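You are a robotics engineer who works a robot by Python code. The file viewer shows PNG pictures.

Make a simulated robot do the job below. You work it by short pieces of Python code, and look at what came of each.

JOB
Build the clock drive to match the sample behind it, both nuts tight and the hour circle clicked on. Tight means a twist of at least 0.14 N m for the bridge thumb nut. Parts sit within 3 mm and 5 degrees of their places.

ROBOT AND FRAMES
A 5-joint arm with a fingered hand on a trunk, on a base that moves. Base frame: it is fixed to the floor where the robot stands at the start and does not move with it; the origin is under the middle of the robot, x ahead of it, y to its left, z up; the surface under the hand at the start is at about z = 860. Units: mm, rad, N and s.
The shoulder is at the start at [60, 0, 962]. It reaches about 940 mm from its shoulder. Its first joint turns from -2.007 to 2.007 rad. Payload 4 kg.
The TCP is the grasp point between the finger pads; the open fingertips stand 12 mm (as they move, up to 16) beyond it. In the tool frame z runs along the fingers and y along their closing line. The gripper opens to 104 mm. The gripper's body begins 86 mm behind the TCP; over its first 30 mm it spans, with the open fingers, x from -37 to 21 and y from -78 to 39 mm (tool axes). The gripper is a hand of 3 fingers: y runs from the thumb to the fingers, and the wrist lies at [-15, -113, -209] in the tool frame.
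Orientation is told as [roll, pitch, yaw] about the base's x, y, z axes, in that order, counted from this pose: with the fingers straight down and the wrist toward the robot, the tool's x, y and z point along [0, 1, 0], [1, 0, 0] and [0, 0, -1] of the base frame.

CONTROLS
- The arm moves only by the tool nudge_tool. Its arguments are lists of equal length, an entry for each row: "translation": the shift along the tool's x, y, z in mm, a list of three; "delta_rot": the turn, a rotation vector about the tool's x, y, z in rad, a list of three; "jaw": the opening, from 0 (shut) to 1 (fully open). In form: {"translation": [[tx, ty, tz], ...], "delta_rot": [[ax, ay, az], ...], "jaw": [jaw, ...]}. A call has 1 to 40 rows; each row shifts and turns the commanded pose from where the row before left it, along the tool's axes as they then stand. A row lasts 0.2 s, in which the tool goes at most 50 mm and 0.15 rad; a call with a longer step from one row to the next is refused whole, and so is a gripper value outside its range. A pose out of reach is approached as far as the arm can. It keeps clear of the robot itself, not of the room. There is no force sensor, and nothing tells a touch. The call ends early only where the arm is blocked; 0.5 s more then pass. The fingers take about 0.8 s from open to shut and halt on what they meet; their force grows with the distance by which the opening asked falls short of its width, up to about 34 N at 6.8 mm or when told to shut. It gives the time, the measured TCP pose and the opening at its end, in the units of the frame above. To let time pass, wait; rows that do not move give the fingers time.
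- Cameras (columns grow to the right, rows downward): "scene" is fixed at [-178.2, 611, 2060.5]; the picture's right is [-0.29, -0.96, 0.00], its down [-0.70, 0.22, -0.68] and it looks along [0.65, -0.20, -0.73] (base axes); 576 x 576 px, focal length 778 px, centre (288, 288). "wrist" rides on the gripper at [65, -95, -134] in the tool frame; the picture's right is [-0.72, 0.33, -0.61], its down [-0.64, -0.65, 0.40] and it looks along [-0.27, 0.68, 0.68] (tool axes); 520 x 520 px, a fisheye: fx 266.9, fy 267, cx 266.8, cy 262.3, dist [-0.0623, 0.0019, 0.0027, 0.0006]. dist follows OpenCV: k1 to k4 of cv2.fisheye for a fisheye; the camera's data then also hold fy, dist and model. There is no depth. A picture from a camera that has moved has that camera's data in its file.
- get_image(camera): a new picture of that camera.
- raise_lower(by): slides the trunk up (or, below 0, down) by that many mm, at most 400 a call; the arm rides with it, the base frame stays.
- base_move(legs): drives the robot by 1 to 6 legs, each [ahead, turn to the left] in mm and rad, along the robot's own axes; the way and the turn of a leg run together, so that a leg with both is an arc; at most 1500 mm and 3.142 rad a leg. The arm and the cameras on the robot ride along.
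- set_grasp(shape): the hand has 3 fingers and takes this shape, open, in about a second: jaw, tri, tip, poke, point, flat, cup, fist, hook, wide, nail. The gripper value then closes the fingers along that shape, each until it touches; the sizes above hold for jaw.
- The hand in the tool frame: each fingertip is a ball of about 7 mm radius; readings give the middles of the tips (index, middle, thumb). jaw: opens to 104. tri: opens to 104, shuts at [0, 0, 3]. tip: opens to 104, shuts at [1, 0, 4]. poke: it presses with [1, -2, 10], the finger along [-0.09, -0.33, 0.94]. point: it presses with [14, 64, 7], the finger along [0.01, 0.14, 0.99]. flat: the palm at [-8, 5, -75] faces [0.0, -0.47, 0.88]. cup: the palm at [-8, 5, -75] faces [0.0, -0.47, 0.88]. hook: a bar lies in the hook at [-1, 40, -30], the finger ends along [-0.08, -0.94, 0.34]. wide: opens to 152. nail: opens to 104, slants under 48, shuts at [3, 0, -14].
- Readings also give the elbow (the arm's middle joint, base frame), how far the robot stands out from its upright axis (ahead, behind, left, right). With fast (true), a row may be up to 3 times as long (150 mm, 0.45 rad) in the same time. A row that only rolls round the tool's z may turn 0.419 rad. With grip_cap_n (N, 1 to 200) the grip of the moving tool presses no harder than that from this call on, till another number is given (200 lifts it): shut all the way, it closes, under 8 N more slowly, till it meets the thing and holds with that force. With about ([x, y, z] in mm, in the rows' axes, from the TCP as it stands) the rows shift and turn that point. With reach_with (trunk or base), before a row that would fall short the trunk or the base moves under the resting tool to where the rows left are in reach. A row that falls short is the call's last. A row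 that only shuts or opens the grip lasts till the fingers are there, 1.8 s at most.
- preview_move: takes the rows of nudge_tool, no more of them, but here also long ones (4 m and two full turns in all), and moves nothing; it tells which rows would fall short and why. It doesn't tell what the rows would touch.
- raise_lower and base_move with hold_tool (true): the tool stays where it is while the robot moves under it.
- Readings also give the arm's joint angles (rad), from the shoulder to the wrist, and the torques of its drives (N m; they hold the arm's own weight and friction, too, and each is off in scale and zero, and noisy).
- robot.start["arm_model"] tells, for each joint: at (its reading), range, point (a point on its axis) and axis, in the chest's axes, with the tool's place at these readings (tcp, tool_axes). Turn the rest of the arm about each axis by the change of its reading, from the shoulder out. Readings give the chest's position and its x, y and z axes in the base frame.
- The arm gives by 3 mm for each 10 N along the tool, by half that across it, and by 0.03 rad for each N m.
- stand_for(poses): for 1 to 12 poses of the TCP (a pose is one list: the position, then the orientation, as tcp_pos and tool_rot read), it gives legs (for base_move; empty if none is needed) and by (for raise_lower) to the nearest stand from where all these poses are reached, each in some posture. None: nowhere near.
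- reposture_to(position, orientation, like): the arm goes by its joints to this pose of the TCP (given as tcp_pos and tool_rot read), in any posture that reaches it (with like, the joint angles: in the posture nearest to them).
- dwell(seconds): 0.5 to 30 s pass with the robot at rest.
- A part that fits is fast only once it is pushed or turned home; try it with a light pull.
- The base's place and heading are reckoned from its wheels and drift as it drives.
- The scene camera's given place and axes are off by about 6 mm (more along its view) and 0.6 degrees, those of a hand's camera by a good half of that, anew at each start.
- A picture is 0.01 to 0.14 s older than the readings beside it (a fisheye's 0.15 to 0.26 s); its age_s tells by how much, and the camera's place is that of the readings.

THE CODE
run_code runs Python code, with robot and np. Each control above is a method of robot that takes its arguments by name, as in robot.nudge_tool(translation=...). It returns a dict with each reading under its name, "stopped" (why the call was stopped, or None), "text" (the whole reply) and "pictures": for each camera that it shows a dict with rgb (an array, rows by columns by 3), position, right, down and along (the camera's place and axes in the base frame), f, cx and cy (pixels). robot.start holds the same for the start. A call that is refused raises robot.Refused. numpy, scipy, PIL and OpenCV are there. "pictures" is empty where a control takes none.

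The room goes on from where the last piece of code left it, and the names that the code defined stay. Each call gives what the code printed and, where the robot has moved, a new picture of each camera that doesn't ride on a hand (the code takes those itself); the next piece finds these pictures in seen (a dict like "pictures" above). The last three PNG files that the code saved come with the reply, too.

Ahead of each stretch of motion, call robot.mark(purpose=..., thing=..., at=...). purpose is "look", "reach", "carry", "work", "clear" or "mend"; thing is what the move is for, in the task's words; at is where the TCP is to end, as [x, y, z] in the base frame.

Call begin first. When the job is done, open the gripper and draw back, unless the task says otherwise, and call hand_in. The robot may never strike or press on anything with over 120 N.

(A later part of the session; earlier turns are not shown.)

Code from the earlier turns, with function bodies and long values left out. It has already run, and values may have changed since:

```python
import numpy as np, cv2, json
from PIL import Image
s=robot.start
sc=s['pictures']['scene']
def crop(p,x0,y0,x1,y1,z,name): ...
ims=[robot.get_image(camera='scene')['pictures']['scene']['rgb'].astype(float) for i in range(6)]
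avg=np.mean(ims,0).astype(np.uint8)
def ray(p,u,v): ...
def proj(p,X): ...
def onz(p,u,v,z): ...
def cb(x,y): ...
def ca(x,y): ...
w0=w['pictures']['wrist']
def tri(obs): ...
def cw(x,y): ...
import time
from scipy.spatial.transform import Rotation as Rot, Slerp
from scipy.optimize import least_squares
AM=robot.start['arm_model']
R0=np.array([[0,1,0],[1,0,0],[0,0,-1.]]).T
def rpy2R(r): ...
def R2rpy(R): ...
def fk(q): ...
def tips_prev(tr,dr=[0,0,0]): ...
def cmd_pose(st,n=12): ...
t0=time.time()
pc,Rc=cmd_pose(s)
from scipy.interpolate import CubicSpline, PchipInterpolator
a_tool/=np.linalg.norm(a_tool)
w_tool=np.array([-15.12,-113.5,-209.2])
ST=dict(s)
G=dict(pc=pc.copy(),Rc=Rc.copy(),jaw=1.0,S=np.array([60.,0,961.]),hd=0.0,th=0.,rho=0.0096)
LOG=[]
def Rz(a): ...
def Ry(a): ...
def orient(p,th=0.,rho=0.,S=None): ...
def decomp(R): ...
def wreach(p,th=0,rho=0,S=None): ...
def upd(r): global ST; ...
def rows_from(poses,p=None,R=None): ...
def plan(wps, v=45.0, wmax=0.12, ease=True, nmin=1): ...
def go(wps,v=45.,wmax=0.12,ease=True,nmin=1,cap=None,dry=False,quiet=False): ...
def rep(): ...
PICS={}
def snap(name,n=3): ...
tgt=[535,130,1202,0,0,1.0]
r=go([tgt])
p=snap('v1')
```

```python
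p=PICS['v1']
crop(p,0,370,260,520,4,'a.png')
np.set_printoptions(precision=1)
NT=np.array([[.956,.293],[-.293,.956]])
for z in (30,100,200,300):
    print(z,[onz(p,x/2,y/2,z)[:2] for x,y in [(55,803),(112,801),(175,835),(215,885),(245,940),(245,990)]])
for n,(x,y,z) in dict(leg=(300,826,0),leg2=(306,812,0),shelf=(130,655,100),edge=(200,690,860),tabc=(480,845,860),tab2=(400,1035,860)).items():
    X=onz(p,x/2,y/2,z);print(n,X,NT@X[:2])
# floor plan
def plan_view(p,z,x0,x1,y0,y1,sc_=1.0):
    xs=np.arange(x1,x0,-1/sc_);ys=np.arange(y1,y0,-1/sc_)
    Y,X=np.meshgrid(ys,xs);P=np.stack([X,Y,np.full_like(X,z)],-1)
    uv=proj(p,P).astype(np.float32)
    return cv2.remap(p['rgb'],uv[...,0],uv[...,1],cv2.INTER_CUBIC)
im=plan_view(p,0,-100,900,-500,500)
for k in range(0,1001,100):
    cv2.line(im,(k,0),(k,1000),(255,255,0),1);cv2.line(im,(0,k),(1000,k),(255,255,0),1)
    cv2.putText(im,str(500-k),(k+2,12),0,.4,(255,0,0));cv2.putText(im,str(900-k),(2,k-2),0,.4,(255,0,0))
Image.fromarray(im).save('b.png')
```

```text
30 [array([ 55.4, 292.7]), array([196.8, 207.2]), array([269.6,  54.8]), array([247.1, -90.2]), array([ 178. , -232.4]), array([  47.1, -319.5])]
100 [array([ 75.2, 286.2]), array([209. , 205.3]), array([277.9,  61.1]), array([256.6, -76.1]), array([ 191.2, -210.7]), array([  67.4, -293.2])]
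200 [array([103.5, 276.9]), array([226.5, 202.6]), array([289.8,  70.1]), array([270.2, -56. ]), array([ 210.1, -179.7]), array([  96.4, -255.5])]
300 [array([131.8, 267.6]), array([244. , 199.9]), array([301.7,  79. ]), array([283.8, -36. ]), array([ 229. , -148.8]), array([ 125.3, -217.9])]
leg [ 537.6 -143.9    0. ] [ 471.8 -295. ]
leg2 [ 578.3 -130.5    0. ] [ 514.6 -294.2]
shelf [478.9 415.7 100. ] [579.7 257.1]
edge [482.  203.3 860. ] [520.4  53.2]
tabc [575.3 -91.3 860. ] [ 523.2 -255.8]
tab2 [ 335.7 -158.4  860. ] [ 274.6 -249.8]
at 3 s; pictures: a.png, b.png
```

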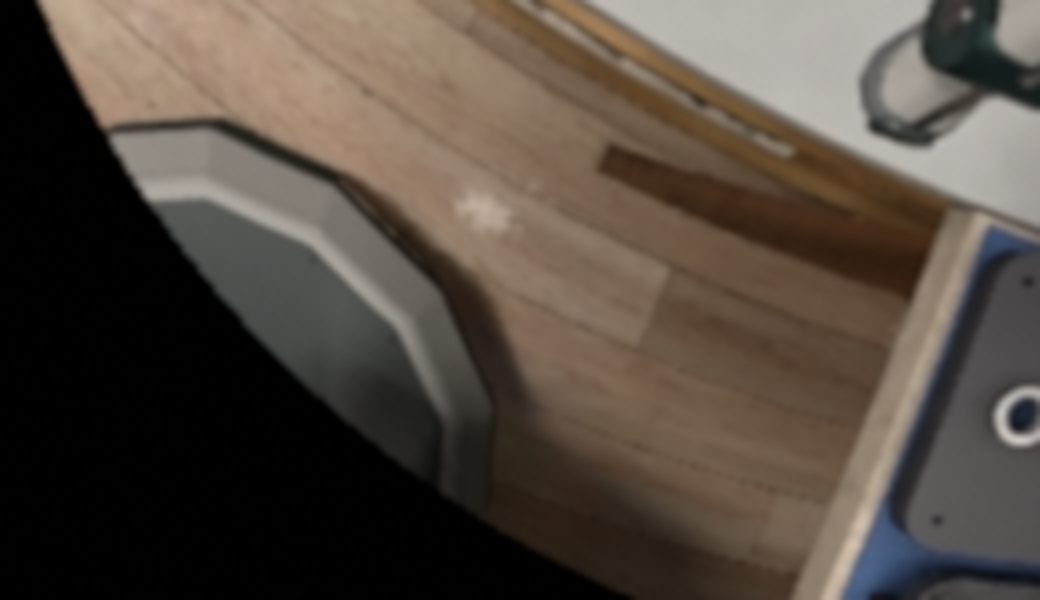

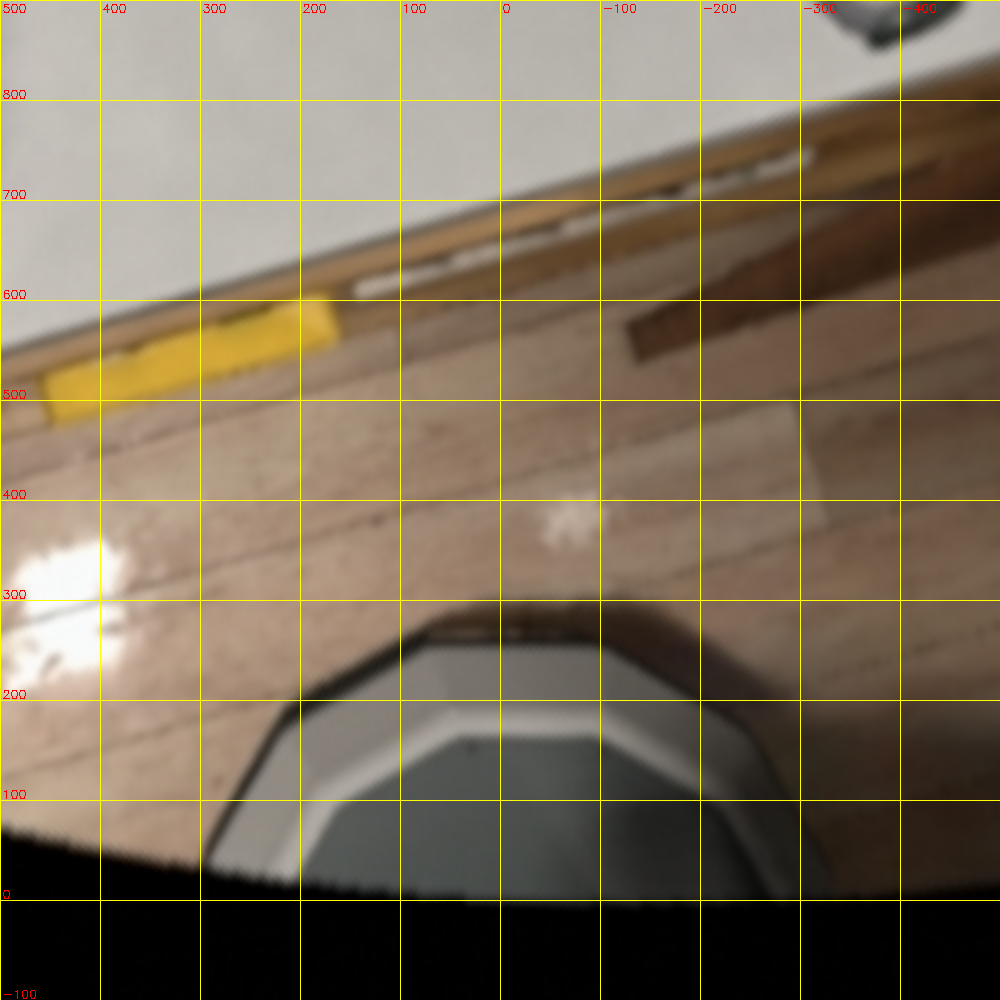

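```python
crop(avg,330,400,576,576,4,'a.png')
crop(p,0,230,260,450,4,'b.png')
def nz(pp,u,v):
    o,d=ray(pp,u,v); return np.array([NT[0]@o[:2],o[2]]),np.array([NT[0]@d[:2],d[2]])
def inter(a,b):
    (o1,d1),(o2,d2)=a,b; t=np.linalg.solve(np.c_[d1,-d2],o2-o1);return o1+t[0]*d1
print(tri([(sc,760/2,1138/2),(p,222/2,727/2)]))
print('counter edge',inter(nz(sc,700/2,935/2),nz(p,200/2,688/2)))
```

```text
(array([549.5, 151.9, 111.6]), [11.51, 11.51])
counter edge [523.9 846.1]
at 3 s; pictures: a.png, b.png
```

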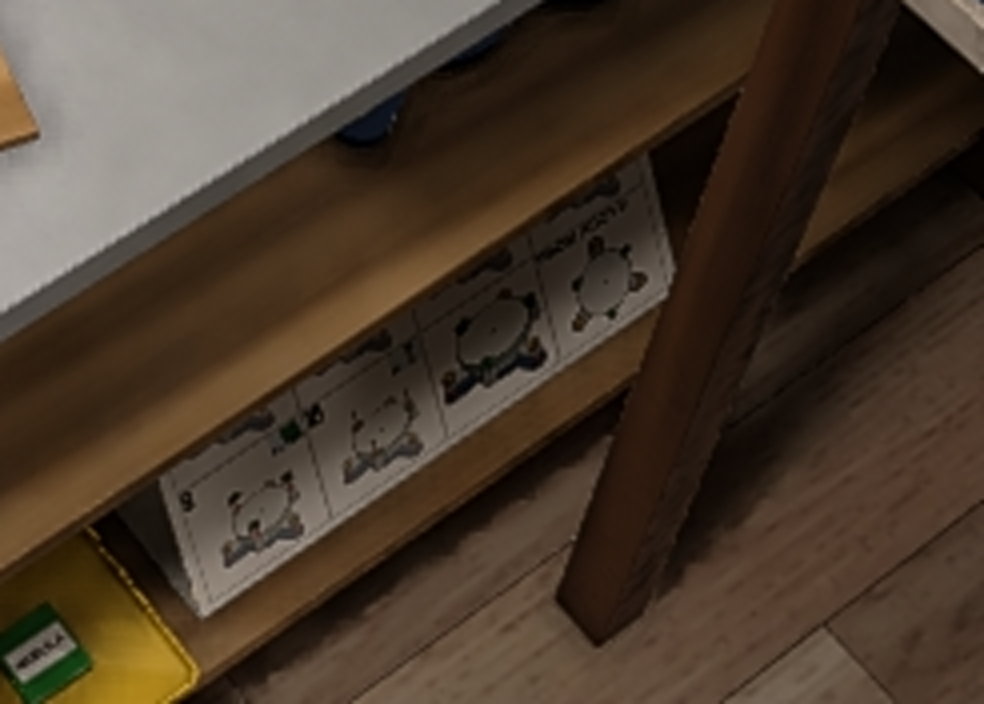

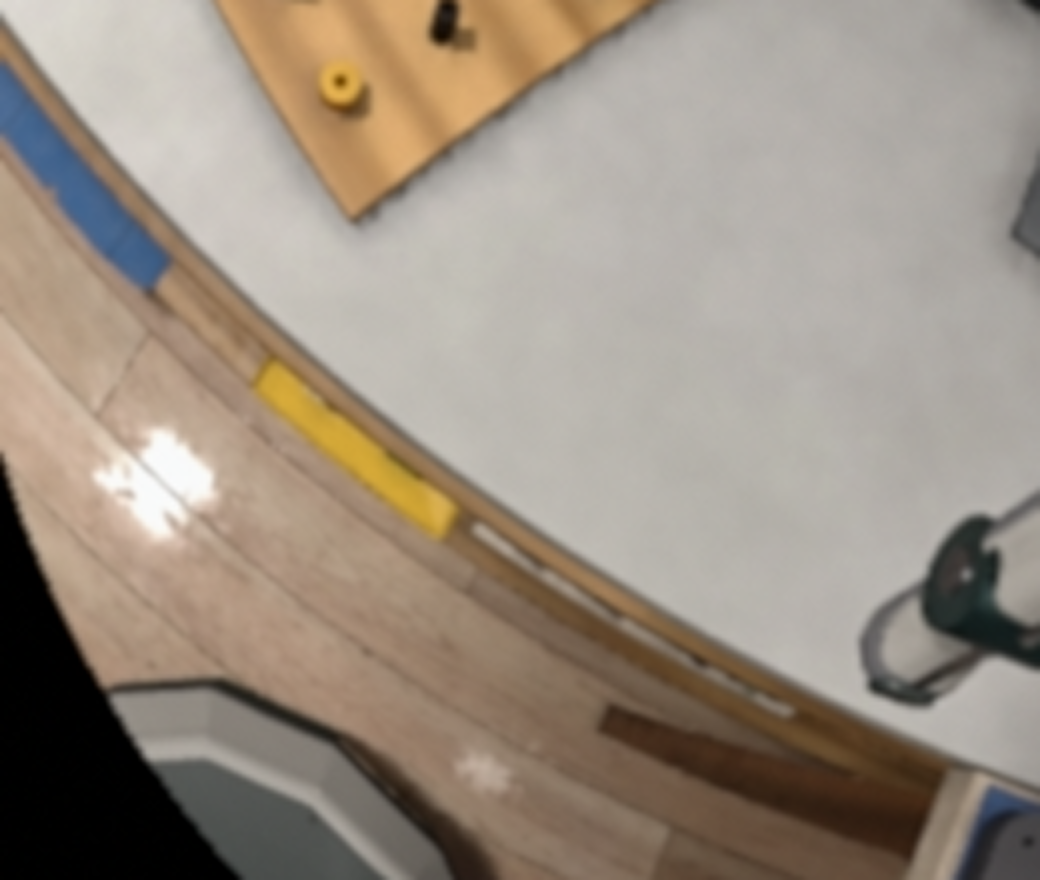

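```python
def sync(verbose=True):
    pc,Rc=cmd_pose(ST); C=np.array(ST['chest axes']).T
    G['S']=np.array(ST['chest position'])+C@np.array([60.,0,0]); G['hd']=np.arctan2(C[1,0],C[0,0])
    phi,th,rho=decomp(Rc); G.update(pc=pc,Rc=Rc,th=th,rho=rho)
    if verbose: print('sync',pc,'S',G['S'],'th,rho %.4f %.4f'%(th,rho))
robot.mark(purpose='reach',thing='a stand from which the parts and the base plate are in reach',at=[785,130,1202])
r=upd(robot.raise_lower(by=180,hold_tool=True));print(r['text'])
r=upd(robot.base_move(legs=[[150,0]]));print(r['text'])
sync()
p=snap('v2');crop(p,0,0,520,520,2,'a.png')
```

```text
time_s: 5.3
tcp_pos: [533.9, 131.3, 1200.7]
tool_rot: [0.001, -0.002, 0.238]
gripper_width: 103.6
shape: jaw
fingertips: [[5.6, 58.1, 2.5], [-11.6, 58.9, 3.7], [-0.1, -58.3, 1.6]]
joint angles: [-0.239, -0.01, 0.0, 1.415, 0.0, 1.089, 0.0]
joint torques: [0.52, -13.27, -0.21, -8.04, -0.13, -0.61, -0.01]
elbow: [93.6, 6.6, 1314.8]
out of reach, approached as far as the arm can: row 1
trunk travel left (down, up): [-487.0, 503.0]
robot x, y, heading: [-0.2, 3.0, 0.003]
stands out: [612.0, 286.0, 326.0, 326.0]
chest position: [0.6, 1.5, 974.6]
chest axes: [[1.0, 0.0, -0.0003], [0.0, 1.0, -0.0003], [0.0003, 0.0003, 1.0]]
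time_s: 6.9
tcp_pos: [682.0, 133.3, 1201.3]
tool_rot: [0.001, -0.002, 0.241]
gripper_width: 103.6
shape: jaw
fingertips: [[5.6, 58.1, 2.5], [-11.6, 58.9, 3.7], [-0.1, -58.3, 1.6]]
joint angles: [-0.239, -0.014, 0.0, 1.428, 0.0, 1.08, 0.0]
joint torques: [0.73, -12.37, -0.26, -6.96, -0.1, -0.83, -0.03]
elbow: [243.0, 7.9, 1317.4]
trunk travel left (down, up): [-490.0, 500.0]
robot x, y, heading: [149.4, 3.4, -0.002]
stands out: [612.0, 286.0, 326.0, 326.0]
chest position: [148.4, 0.4, 977.4]
chest axes: [[1.0, 0.0022, -0.0004], [-0.0022, 1.0, -0.0001], [0.0004, 0.0001, 1.0]]
sync [ 681.   132.7 1200.1] S [208.4   0.5 977.4] th,rho 0.0023 0.0007
at 7 s; pictures: scene, a.png
```

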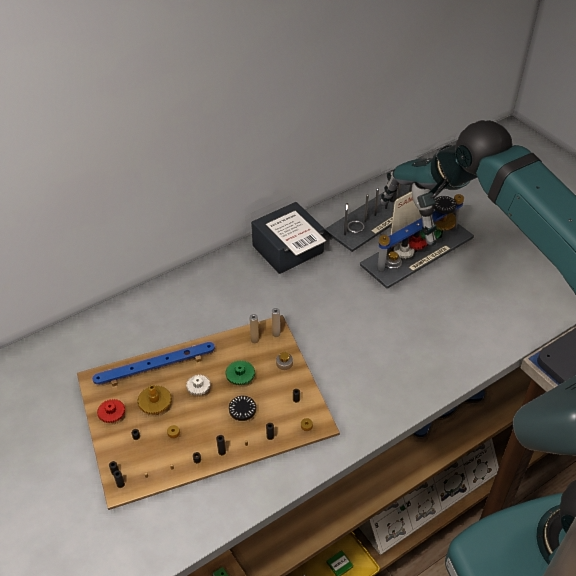

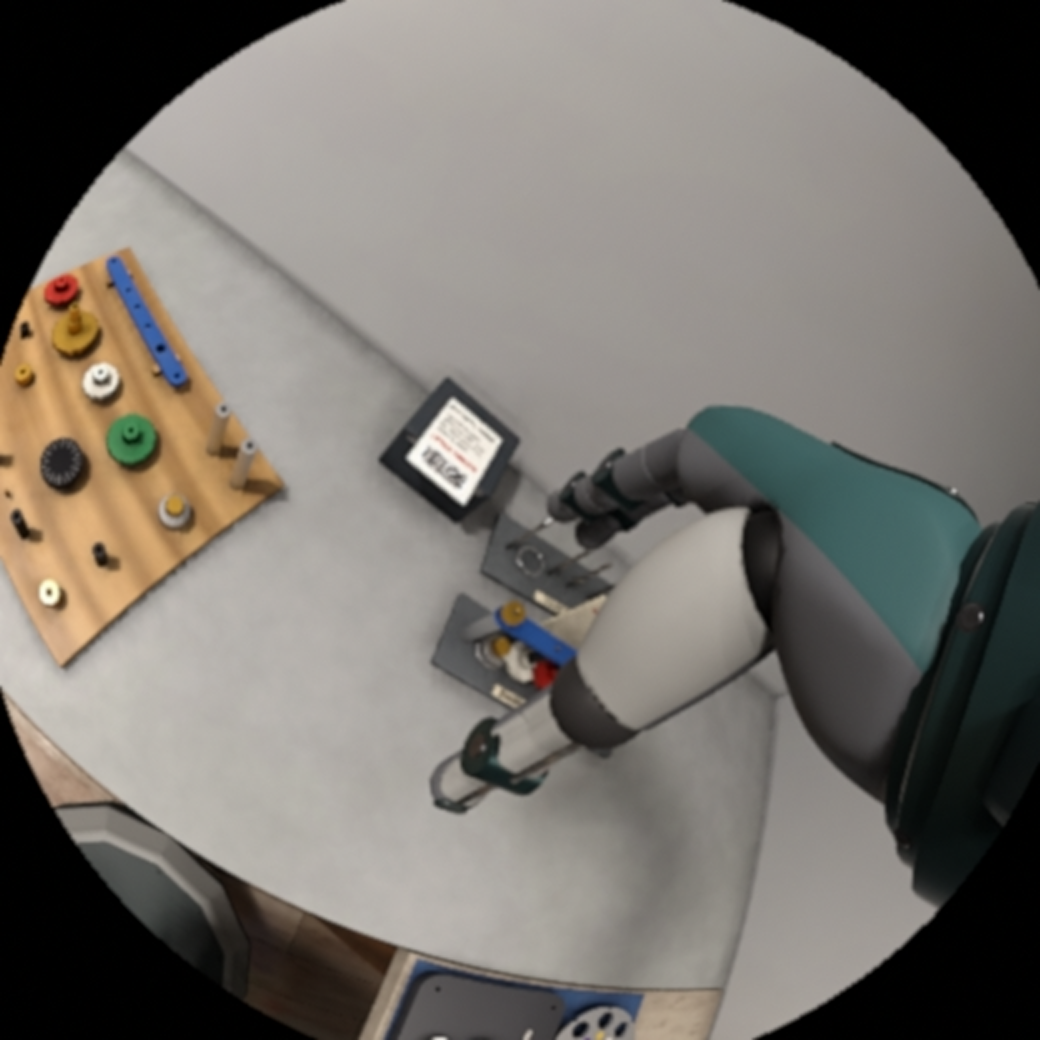

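```python
sc2=seen['scene']
crop(sc2,420,380,576,576,5,'a.png')
for z in (500,700,800,850,877,900):
    print(z,[onz(sc2,u,v,z)[:2]-[149,0] for u,v in [(448,562),(452,540),(470,525),(500,511),(530,498),(455,575)]])
print(proj(sc2,[[208,0,877],[208,0,977],[149,0,877],[149,0,800]]))
```

```text
500 [array([221.7,  97.2]), array([262.8,  68.8]), array([282.1,  17.7]), array([292.3, -58.6]), array([ 300.6, -135.7]), array([192.6,  95.2])]
700 [array([151.4, 163. ]), array([187.2, 138.3]), array([204. ,  93.7]), array([212.9,  27.2]), array([220.2, -40. ]), array([126. , 161.3])]
800 [array([116.2, 196. ]), array([149.4, 173.1]), array([165. , 131.8]), array([173.2,  70.1]), array([179.9,   7.8]), array([ 92.7, 194.4])]
850 [array([ 98.6, 212.4]), array([130.4, 190.4]), array([145.5, 150.8]), array([153.4,  91.6]), array([159.8,  31.8]), array([ 76. , 210.9])]
877 [array([ 89.1, 221.3]), array([120.2, 199.8]), array([134.9, 161. ]), array([142.7, 103.2]), array([149. ,  44.7]), array([ 67.1, 219.8])]
900 [array([ 81. , 228.9]), array([111.5, 207.8]), array([125.9, 169.8]), array([133.5, 113. ]), array([139.7,  55.7]), array([ 59.4, 227.4])]
[[583.  539.9]
 [601.5 510.4]
 [603.6 574.7]
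 [589.5 594.2]]
at 7 s; pictures: a.png
```

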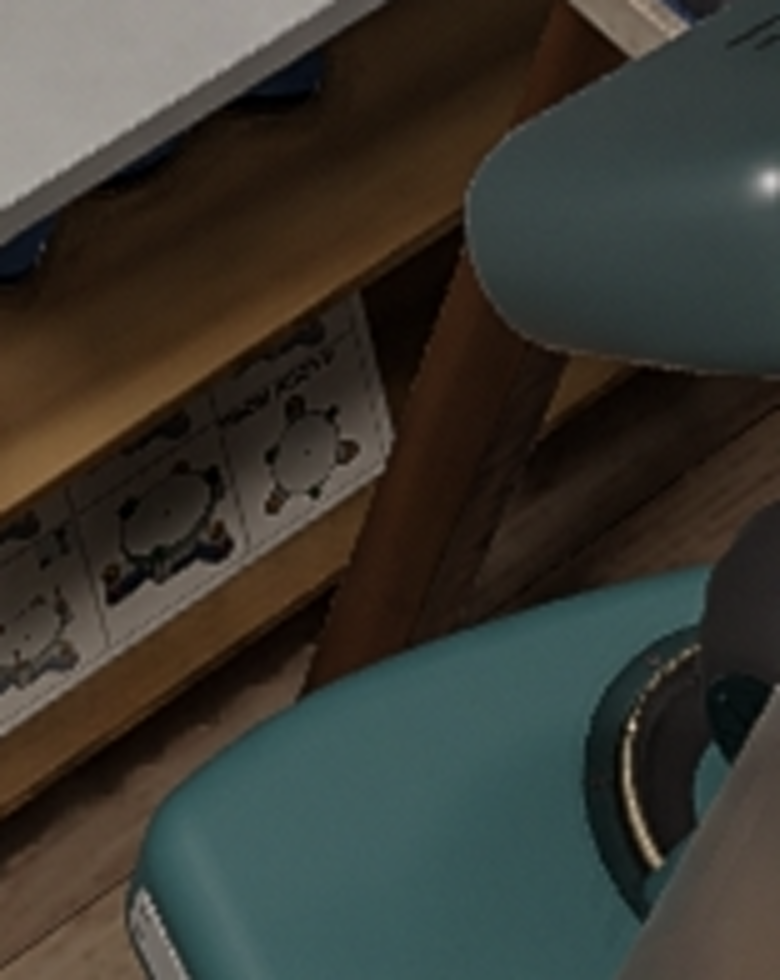

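```python
def plan_nt(p,z,n0,n1,t0,t1,k=1.0,grid=100):
    ns=np.arange(n1,n0,-1/k);ts=np.arange(t1,t0,-1/k)
    T,N=np.meshgrid(ts,ns);P=np.stack([N*.956-T*.293,N*.293+T*.956,np.full_like(N,z)],-1)
    uv=proj(p,P).astype(np.float32)
    im=cv2.remap(p['rgb'],uv[...,0],uv[...,1],cv2.INTER_CUBIC)
    for t in range(t0,t1+1,grid):
        x=int((t1-t)*k);cv2.line(im,(x,0),(x,3000),(255,255,0),1);cv2.putText(im,str(t),(x+2,12),0,.4,(255,0,0))
    for n in range(n0,n1+1,grid):
        y=int((n1-n)*k);cv2.line(im,(0,y),(3000,y),(255,255,0),1);cv2.putText(im,str(n),(2,y-2),0,.4,(255,0,0))
    return im
Image.fromarray(plan_nt(w0,860,-200,600,-1000,0)).save('a.png')
Image.fromarray(plan_nt(PICS['v1'],860,-200,600,-800,200)).save('b.png')
Image.fromarray(plan_nt(sc2,870,0,600,-400,400)).save('c.png')
```

```text
at 7 s; pictures: a.png, b.png, c.png
```

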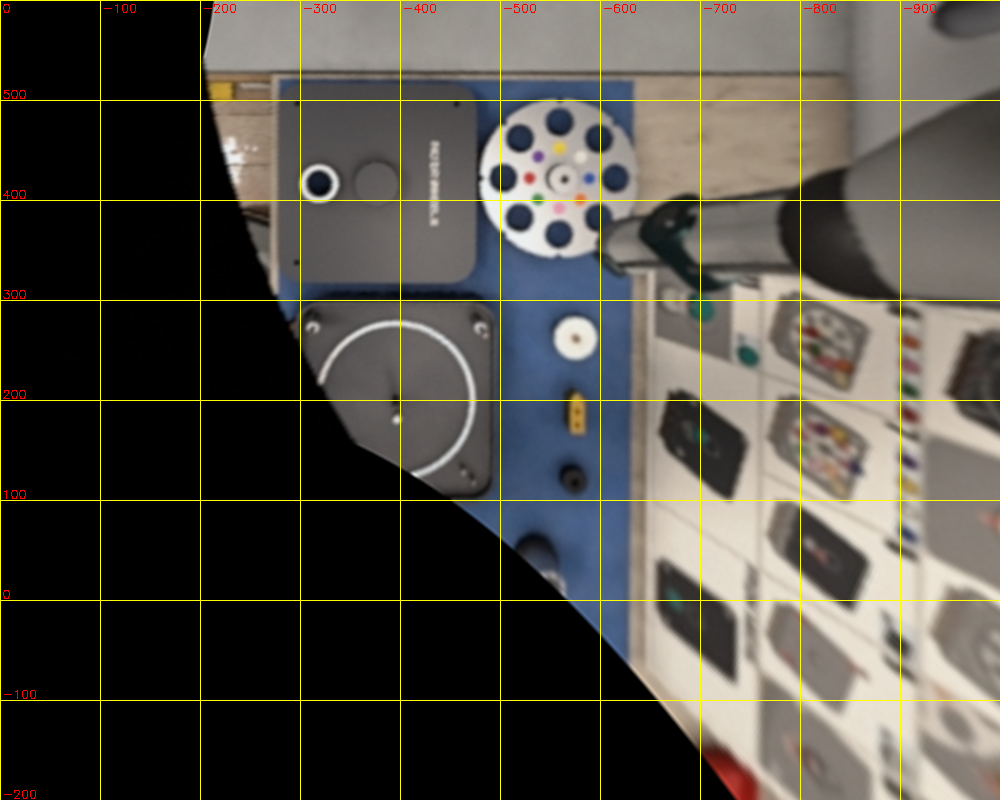

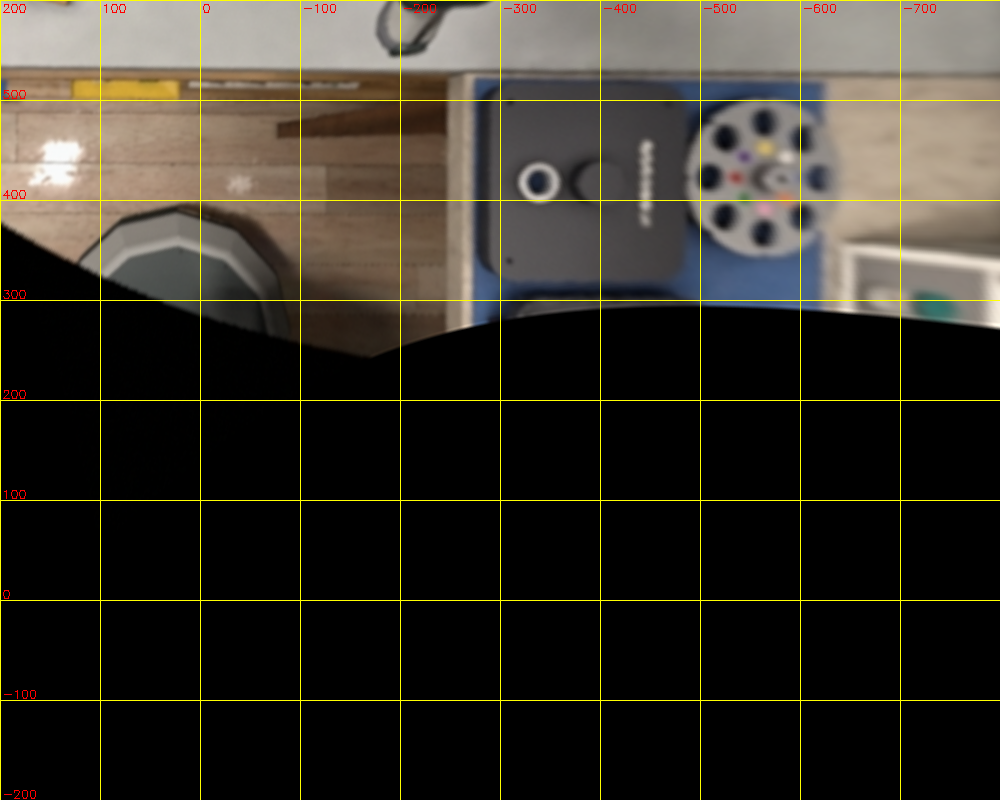

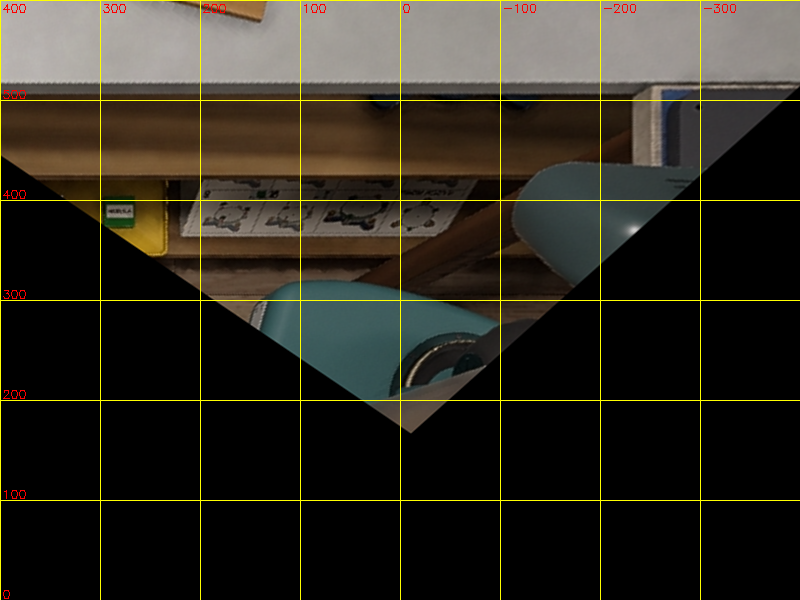

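```python
robot.mark(purpose='reach',thing='a stand from which the parts and the base plate are in reach',at=[700,315,1201])
r=upd(robot.base_move(legs=[[0,0.299],[100,0]]));print(r['text'])
sync()
p=snap('v3');crop(p,0,0,520,520,2,'a.png')
```

```text
time_s: 9.2
tcp_pos: [710.7, 313.4, 1200.0]
tool_rot: [-0.002, -0.001, 0.542]
gripper_width: 103.6
shape: jaw
fingertips: [[5.6, 58.1, 2.5], [-11.6, 58.9, 3.7], [-0.1, -58.3, 1.6]]
joint angles: [-0.239, -0.016, 0.0, 1.429, 0.0, 1.079, 0.0]
joint torques: [0.79, -12.76, -0.4, -7.23, -0.09, -0.78, -0.03]
elbow: [325.5, 63.8, 1316.4]
trunk travel left (down, up): [-490.0, 500.0]
robot x, y, heading: [239.4, 29.5, 0.305]
stands out: [612.0, 286.0, 326.0, 326.0]
chest position: [241.4, 29.1, 977.3]
chest axes: [[0.9543, 0.299, -0.0007], [-0.299, 0.9543, -0.0001], [0.0006, 0.0003, 1.0]]
sync [ 710.7  313.4 1199.8] S [298.7  47.  977.3] th,rho 0.0024 0.0006
at 9 s; pictures: scene, a.png
```

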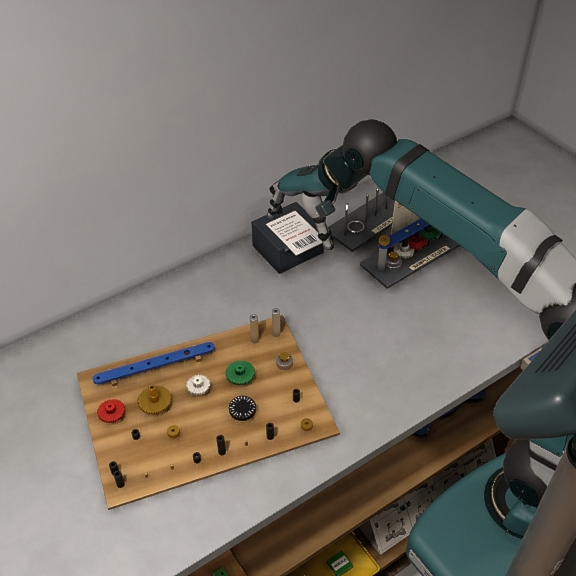

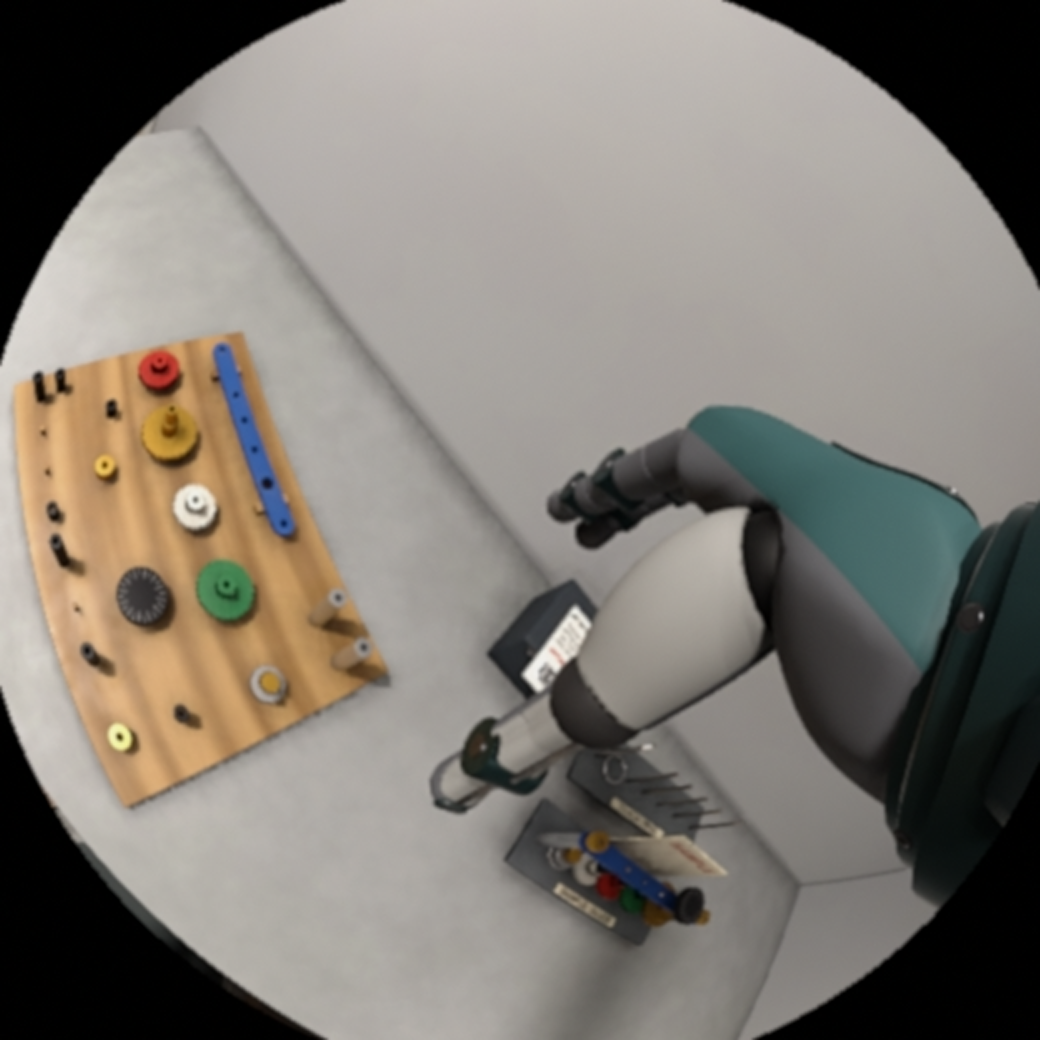

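```python
PICS['v0']=w0
def vcam(p,X,span,N=500):
    o=np.array(p['position'],float);d=np.array(X,float)-o;L=np.linalg.norm(d);d/=L
    up=np.array([0,0,1.]) if abs(d[2])<0.97 else np.array([1.,0,0])
    r=np.cross(d,up);r/=np.linalg.norm(r);dn=np.cross(d,r)
    return dict(position=o,right=r,down=dn,along=d,f=N*L/span,cx=N/2,cy=N/2,N=N)
def vview(p,X,span,N=500,gain=1.0,gamma=1.0,sharp=0):
    c=vcam(p,X,span,N)
    u,v=np.meshgrid(np.arange(N),np.arange(N))
    P=c['position']+100*(c['along']+((u-c['cx'])/c['f'])[...,None]*c['right']+((v-c['cy'])/c['f'])[...,None]*c['down'])
    uv=proj(p,P).astype(np.float32)
    src=p.get('f32',p['rgb'].astype(np.float32))
    if sharp: src=src+sharp*(src-cv2.GaussianBlur(src,(0,0),1.2))
    im=cv2.remap(src,uv[...,0],uv[...,1],cv2.INTER_CUBIC)
    c['rgb']=(255*np.clip(im*gain/255,0,1)**gamma).astype(np.uint8)
    return c
def save(ims,name,cols=None):
    ims=[i['rgb'] if isinstance(i,dict) else i for i in ims]
    cols=cols or len(ims)
    while len(ims)%cols: ims.append(np.zeros_like(ims[0]))
    Image.fromarray(np.vstack([np.hstack(ims[i:i+cols]) for i in range(0,len(ims),cols)])).save(name)
scA=dict(sc);scA['f32']=np.mean(ims,0).astype(np.float32);PICS['sc']=scA
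V=[vview(PICS[k],[915,-20,900],300,600,gamma=.7,sharp=1) for k in ('sc','v0','v2','v3')]
save(V,'a.png',2)
V=[vview(PICS[k],[640,520,875],480,1100,gamma=.8,sharp=1) for k in ('v1',)]
save(V,'b.png')
```

```text
at 9 s; pictures: a.png, b.png
```

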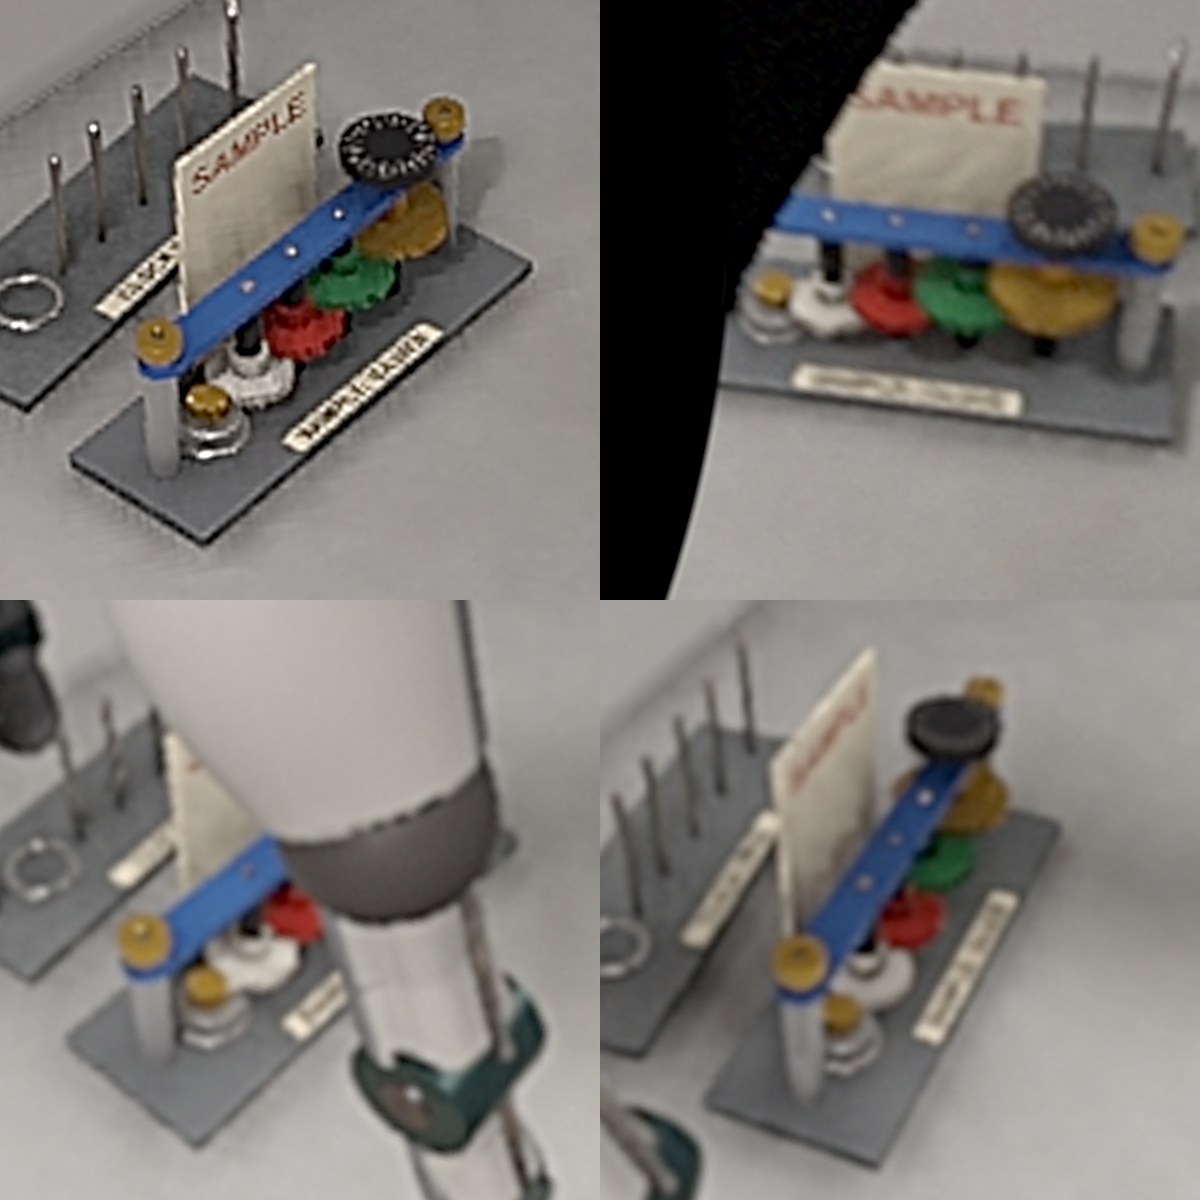

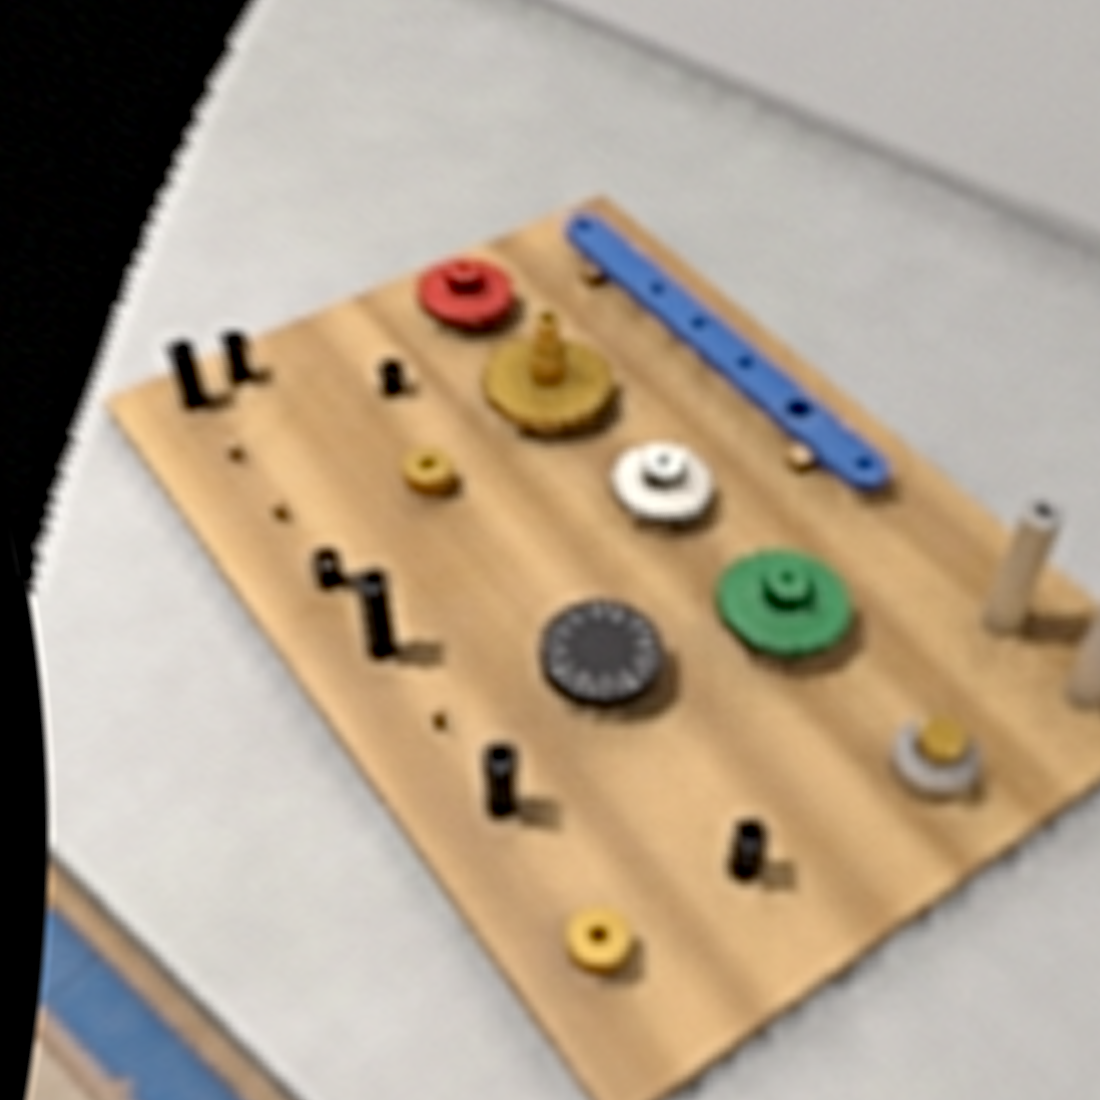

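```python
tgt=[705,335,1030,0,0,0.7]
go([tgt],dry=True)
robot.mark(purpose='reach',thing='motor',at=tgt[:3])
r=go([tgt])
p=snap('v4')
r=upd(robot.raise_lower(by=160,hold_tool=True));print(r['text'])
sync()
p=snap('v5');crop(p,0,0,520,520,2,'a.png')
```

```text
6 rows; every row is in reach
t 10.8 tcp [704.9, 335.8, 1032.5] err [-0.1  0.8  2.5] rot err [ 2.  2. -4.] w 74.6 chest z 978.8 tq [1.01, -13.01, -0.13, -7.32, -0.12, -0.85, -0.05]
time_s: 13.6
tcp_pos: [705.1, 335.9, 1032.1]
tool_rot: [0.003, -0.001, 0.582]
gripper_width: 72.8
shape: jaw
fingertips: [[6.0, 43.8, 3.9], [-10.9, 44.3, 3.8], [0.4, -44.2, 3.5]]
joint angles: [-0.284, 0.202, 0.0, 2.135, 0.0, 0.159, 0.007]
joint torques: [0.71, -15.14, -0.38, -6.13, -0.12, -0.77, -0.03]
elbow: [385.4, 101.7, 1462.3]
trunk travel left (down, up): [-650.0, 340.0]
robot x, y, heading: [239.3, 29.5, 0.305]
stands out: [610.0, 286.0, 326.0, 326.0]
chest position: [242.0, 29.1, 1135.1]
chest axes: [[0.9543, 0.2989, -0.0001], [-0.2989, 0.9543, -0.0001], [0.0, 0.0001, 1.0]]
sync [ 706.2  336.1 1033.2] S [ 299.3   47.  1135.1] th,rho -0.0000 0.0010
at 14 s; pictures: scene, a.png
```

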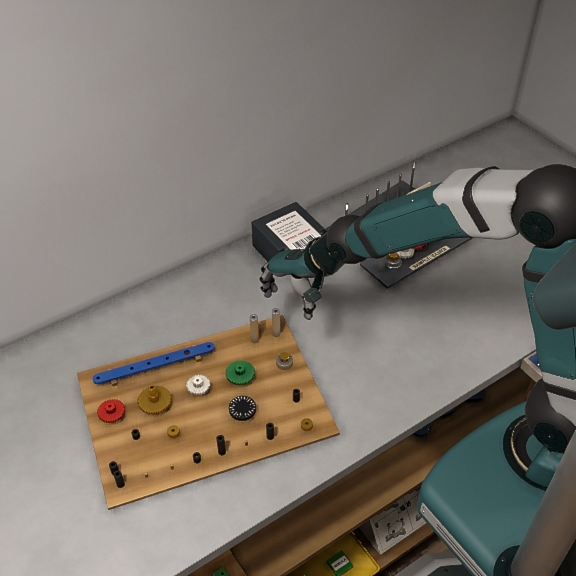

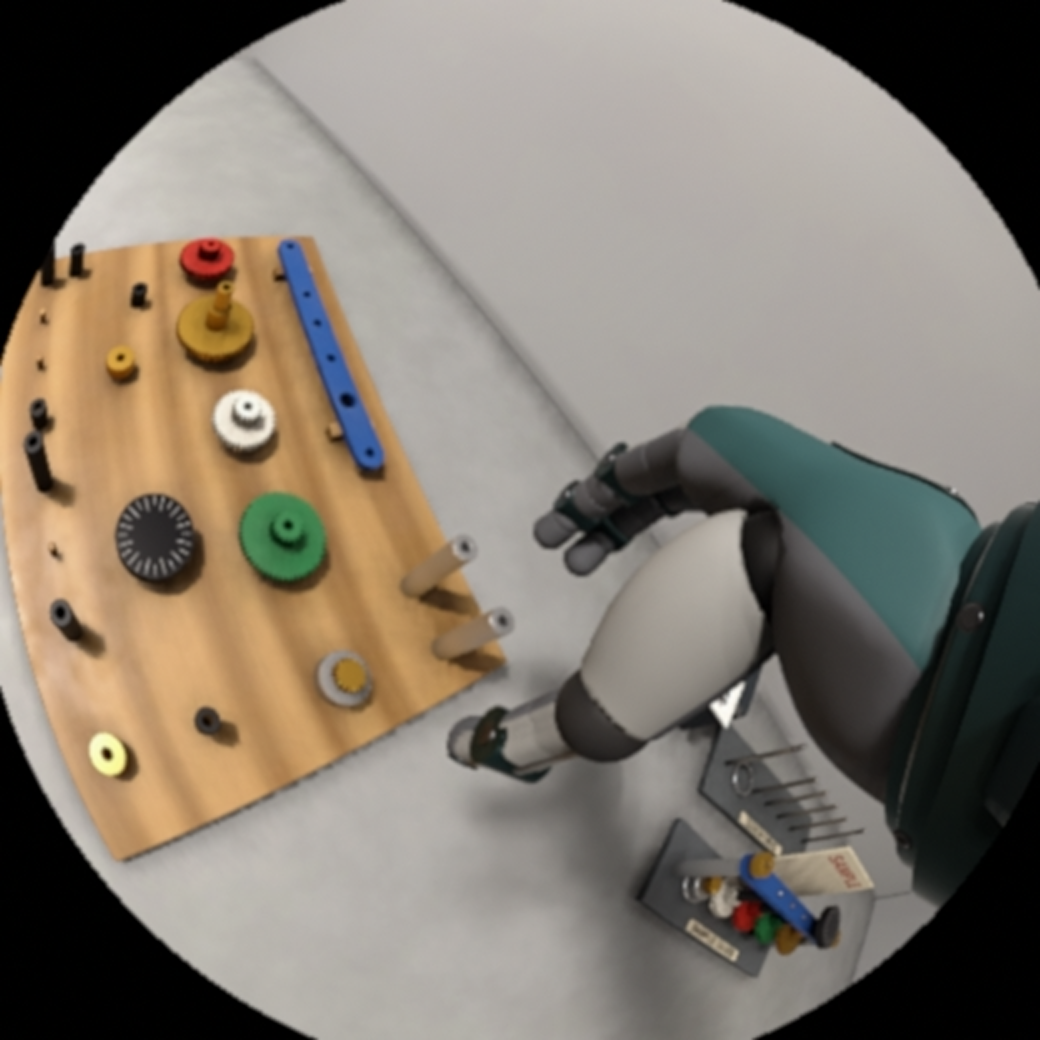

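```python
np.set_printoptions(precision=2)
def gray(p): return p.get('f32',p['rgb'].astype(np.float32)).max(2)
def blob(p,u,v,rad=3.2,sign=-1):
    g=gray(p);x0,y0=int(round(u)),int(round(v));n=int(np.ceil(rad))+1
    if not(n<x0<g.shape[1]-n-1 and n<y0<g.shape[0]-n-1): return None
    Y,X=np.mgrid[y0-n:y0+n+1,x0-n:x0+n+1];Z=g[Y,X]
    c=np.array([u,v],float)
    for it in range(2):
        wt=np.clip(rad+.5-np.hypot(X-c[0],Y-c[1]),0,1)
        def res(q):
            dx=X-q[0];dy=Y-q[1]
            return (wt*(q[2]+q[3]*np.exp(-.5*((q[4]*dx+q[6]*dy)**2+(q[5]*dy)**2))-Z)).ravel()
        r=least_squares(res,[c[0],c[1],Z[wt>0].max() if sign<0 else Z.min(),sign*np.ptp(Z[wt>0]),1.8/rad,1.8/rad,0],max_nfev=60)
        c=r.x[:2]
        if np.hypot(*(c-[u,v]))>2.5: return None
    return c
f5=dict(br1=(290,246),br2=(307,294),br3=(318,323),br4=(331,358),br5=(347,400),br6=(370,452),red=(210,246),gold=(226,289),white=(248,407),green=(288,525),nut1=(121,358),nut2=(107,753),p1=(464,548),p2=(503,621))
fs=dict(br1=(112,332),br2=(247,293),br3=(315,274),br4=(389,253),br5=(468,230),br6=(555,206),red=(159,445),gold=(327,369),white=(511,342),green=(680,293),nut1=(412,541),nut2=(947,513),p1=(734,88),p2=(822,63))
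f3=dict(br1=(222,349),br2=(236,394),br3=(244,420),br4=(255,450),br5=(268,483),br6=(285,524),red=(159,361),gold=(172,409),white=(196,499),green=(226,584),nut1=(104,465),nut2=(120,737),p1=(338,598),p2=(363,647))
f2=dict(br1=(114,262),br2=(129,291),br3=(138,307),br4=(148,326),br5=(160,348),br6=(178,377),red=(62,283),white=(100,373),green=(131,430),nut1=(23,374),nut2=(49,593),p1=(222,410),p2=(249,447))
f1=dict(br1=(209,231),br6=(283,331),br5=(266,305),white=(214,319),green=(249,368),nut1=(133,316),nut2=(170,502),p1=(340,354),p2=(364,384))
OBS={}
def c2(x,y): return ((x+.5)/2-.5,(y+.5)/2-.5)
for k,F,cv_,rad in [('v5',f5,c2,3.2),('v4',f5,c2,3.2),('v3',f3,c2,2.5),('v2',f2,c2,2.2),('v1',f1,c2,2.2),('sc',fs,cb,2.0)]:
    for n,xy in F.items():
        c=blob(PICS[k],*cv_(*xy),rad=rad*(1.4 if n=='br5' else 1))
        if c is not None: OBS[k,n]=c
print(len(OBS))
def axes(p): return np.array([p['right'],p['down'],p['along']]).T
def ortho(R):
    U,_,V=np.linalg.svd(R);return U@V
# nominal mount
for k in ('v1','v2','v3','v4','v5'):
    p=PICS[k];R=rpy2R(p['st']['tool_rot']);print(k,R.T@(p['position']-p['st']['tcp_pos']),Rot.from_matrix(R.T@axes(p)).as_rotvec()*1000)
```

```text
73
v1 [  65.22  -94.97 -133.63] [-678.45  836.11 2344.89]
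v2 [  64.97  -95.94 -132.53] [-680.88  837.08 2342.34]
v3 [  63.8   -95.41 -132.72] [-674.9   838.98 2345.88]
v4 [  65.04  -94.55 -133.91] [-676.37  836.3  2345.28]
v5 [  65.04  -94.28 -134.1 ] [-675.6   834.39 2346.02]
at 14 s; pictures: none, as the robot has not moved
```

```python
CM=np.array([65.,-95,-134]); RM=Rot.from_rotvec(np.array([-677.3,836.5,2344.9])/1000).as_matrix()
print(RM.T)
def withpose(p,o,A):
    q=dict(p);q['position']=o;q['right'],q['down'],q['along']=A[:,0],A[:,1],A[:,2];return q
def corr(p,he,dp=np.zeros(6)):
    # he: hand-eye correction in camera axes (t, r); dp: pose correction in world axes (about the camera)
    A=ortho(axes(p));o=np.array(p['position'],float)
    if p.get('model')=='fisheye':
        o=o+A@he[:3];A=A@Rot.from_rotvec(he[3:6]).as_matrix()
    return withpose(p,o+dp[:3],Rot.from_rotvec(dp[3:]).as_matrix()@A)
def BA(OBS,sig,he0=np.zeros(6),hesig=np.array([3.5]*3+[.006]*3),extra=None,pxs=0.25):
    views=sorted({k for k,n in OBS});names=sorted({n for k,n in OBS if sum(m==n for _,m in OBS)>=2})
    X0=np.array([tri([(PICS[k],*OBS[k,m]) for k,m in OBS if m==n])[0] for n in names])
    idx={k:[(names.index(n),OBS[k,n]) for kk,n in OBS if kk==k and n in names] for k in views}
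    SG=np.array([sig(k) for k in views])
    def un(x): return x[:6]*hesig+he0,x[6:6+6*len(views)].reshape(-1,6)*SG,x[6+6*len(views):].reshape(-1,3)
    def res(x):
        he,dp,X=un(x);out=[x[:6+6*len(views)]]
        for i,k in enumerate(views):
            q=corr(PICS[k],he,dp[i]);ii=[a for a,b in idx[k]]
            out.append(((proj(q,X[ii])-np.array([b for a,b in idx[k]]))/pxs).ravel())
        if extra: out.append(extra(he,dict(zip(names,X))))
        return np.concatenate(out)
    r=least_squares(res,np.r_[np.zeros(6+6*len(views)),X0.ravel()],loss='soft_l1',f_scale=2)
    he,dp,X=un(r.x);print('rms px',np.sqrt(np.mean(r.fun[6+6*len(views):]**2))*pxs)
    return he,dict(zip(views,dp)),dict(zip(names,X)),r
def sig(k):
    if k=='sc': return [8,8,8,.012,.012,.012]
    if k in('v1','v2','v0'): return [4,4,.7,.0015,.0015,.005]
    return [.7,.7,.7,.0015,.0015,.0015]
he,DP,PT,r=BA(OBS,sig)
print('he',he[:3],he[3:]*1000)
for k,v in DP.items(): print(k,v[:3],v[3:]*1000)
for k,v in PT.items(): print(k,v)
# overlay fingertips
def tipcam(he): return dict(PICS['v5'],position=CM+RM@he[:3],**dict(zip(('right','down','along'),(RM@Rot.from_rotvec(he[3:]).as_matrix()).T)))
def sph(c,X,r,n=40):
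    d=X-c['position'];d/=np.linalg.norm(d);a=np.cross(d,[0,0,1.]);a/=np.linalg.norm(a);b=np.cross(d,a);t=np.linspace(0,2*np.pi,n)
    return X+r*(np.outer(np.cos(t),a)+np.outer(np.sin(t),b))
def zoom(p,x0,y0,x1,y1,z,curves=(),gamma=1,cam=None):
    im=cv2.resize(p.get('f32',p['rgb'].astype(np.float32))[y0:y1,x0:x1],None,fx=z,fy=z,interpolation=cv2.INTER_CUBIC)
    im=np.ascontiguousarray((255*np.clip(im/255,0,1)**gamma).astype(np.uint8))
    for c in curves:
        uv=(proj(cam or p,c)-[x0,y0]+.5)*z-.5
        cv2.polylines(im,[np.round(uv*16).astype(np.int32)],False,(255,0,255),1,cv2.LINE_AA,4)
    return im
tc=tipcam(he)
save([zoom(PICS[k],205,225,325,415,5,[sph(tc,np.array(t),7) for t in PICS[k]['st']['fingertips']],.7,tc) for k in ('v3','v5')],'a.png')
```

```text
[[-0.72  0.33 -0.61]
 [-0.64 -0.65  0.4 ]
 [-0.27  0.68  0.68]]
rms px 0.16626120624529264
he [-0.55  0.93  0.02] [-8.01 -1.4  -3.72]
sc [-1.1  -6.62  4.26] [ 1.27 -1.7   0.58]
v1 [-3.31 -1.39 -0.29] [-0.61  0.35 12.55]
v2 [-2.58  4.06 -0.22] [-0.31  0.31  7.28]
v3 [-0.24  0.41  0.38] [ 1.28  0.46 -0.41]
v4 [ 0.46 -0.49  0.81] [-0.59 -0.89 -0.54]
v5 [-0.02  0.05 -0.67] [ 0.06  0.25 -0.37]
br1 [756.19 692.3  884.74]
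br2 [760.14 628.46 883.77]
br3 [762.02 595.64 884.  ]
br4 [763.94 559.65 884.27]
br5 [765.79 520.71 884.55]
br6 [768.76 477.08 884.22]
gold [677.82 600.04 920.85]
green [691.28 434.63 896.79]
nut1 [603.38 580.67 882.1 ]
nut2 [547.12 349.48 882.94]
p1 [768.85 385.34 938.95]
p2 [771.35 340.49 939.23]
red [677.93 679.83 895.4 ]
white [686.7  516.45 896.13]
at 14 s; pictures: a.png
```

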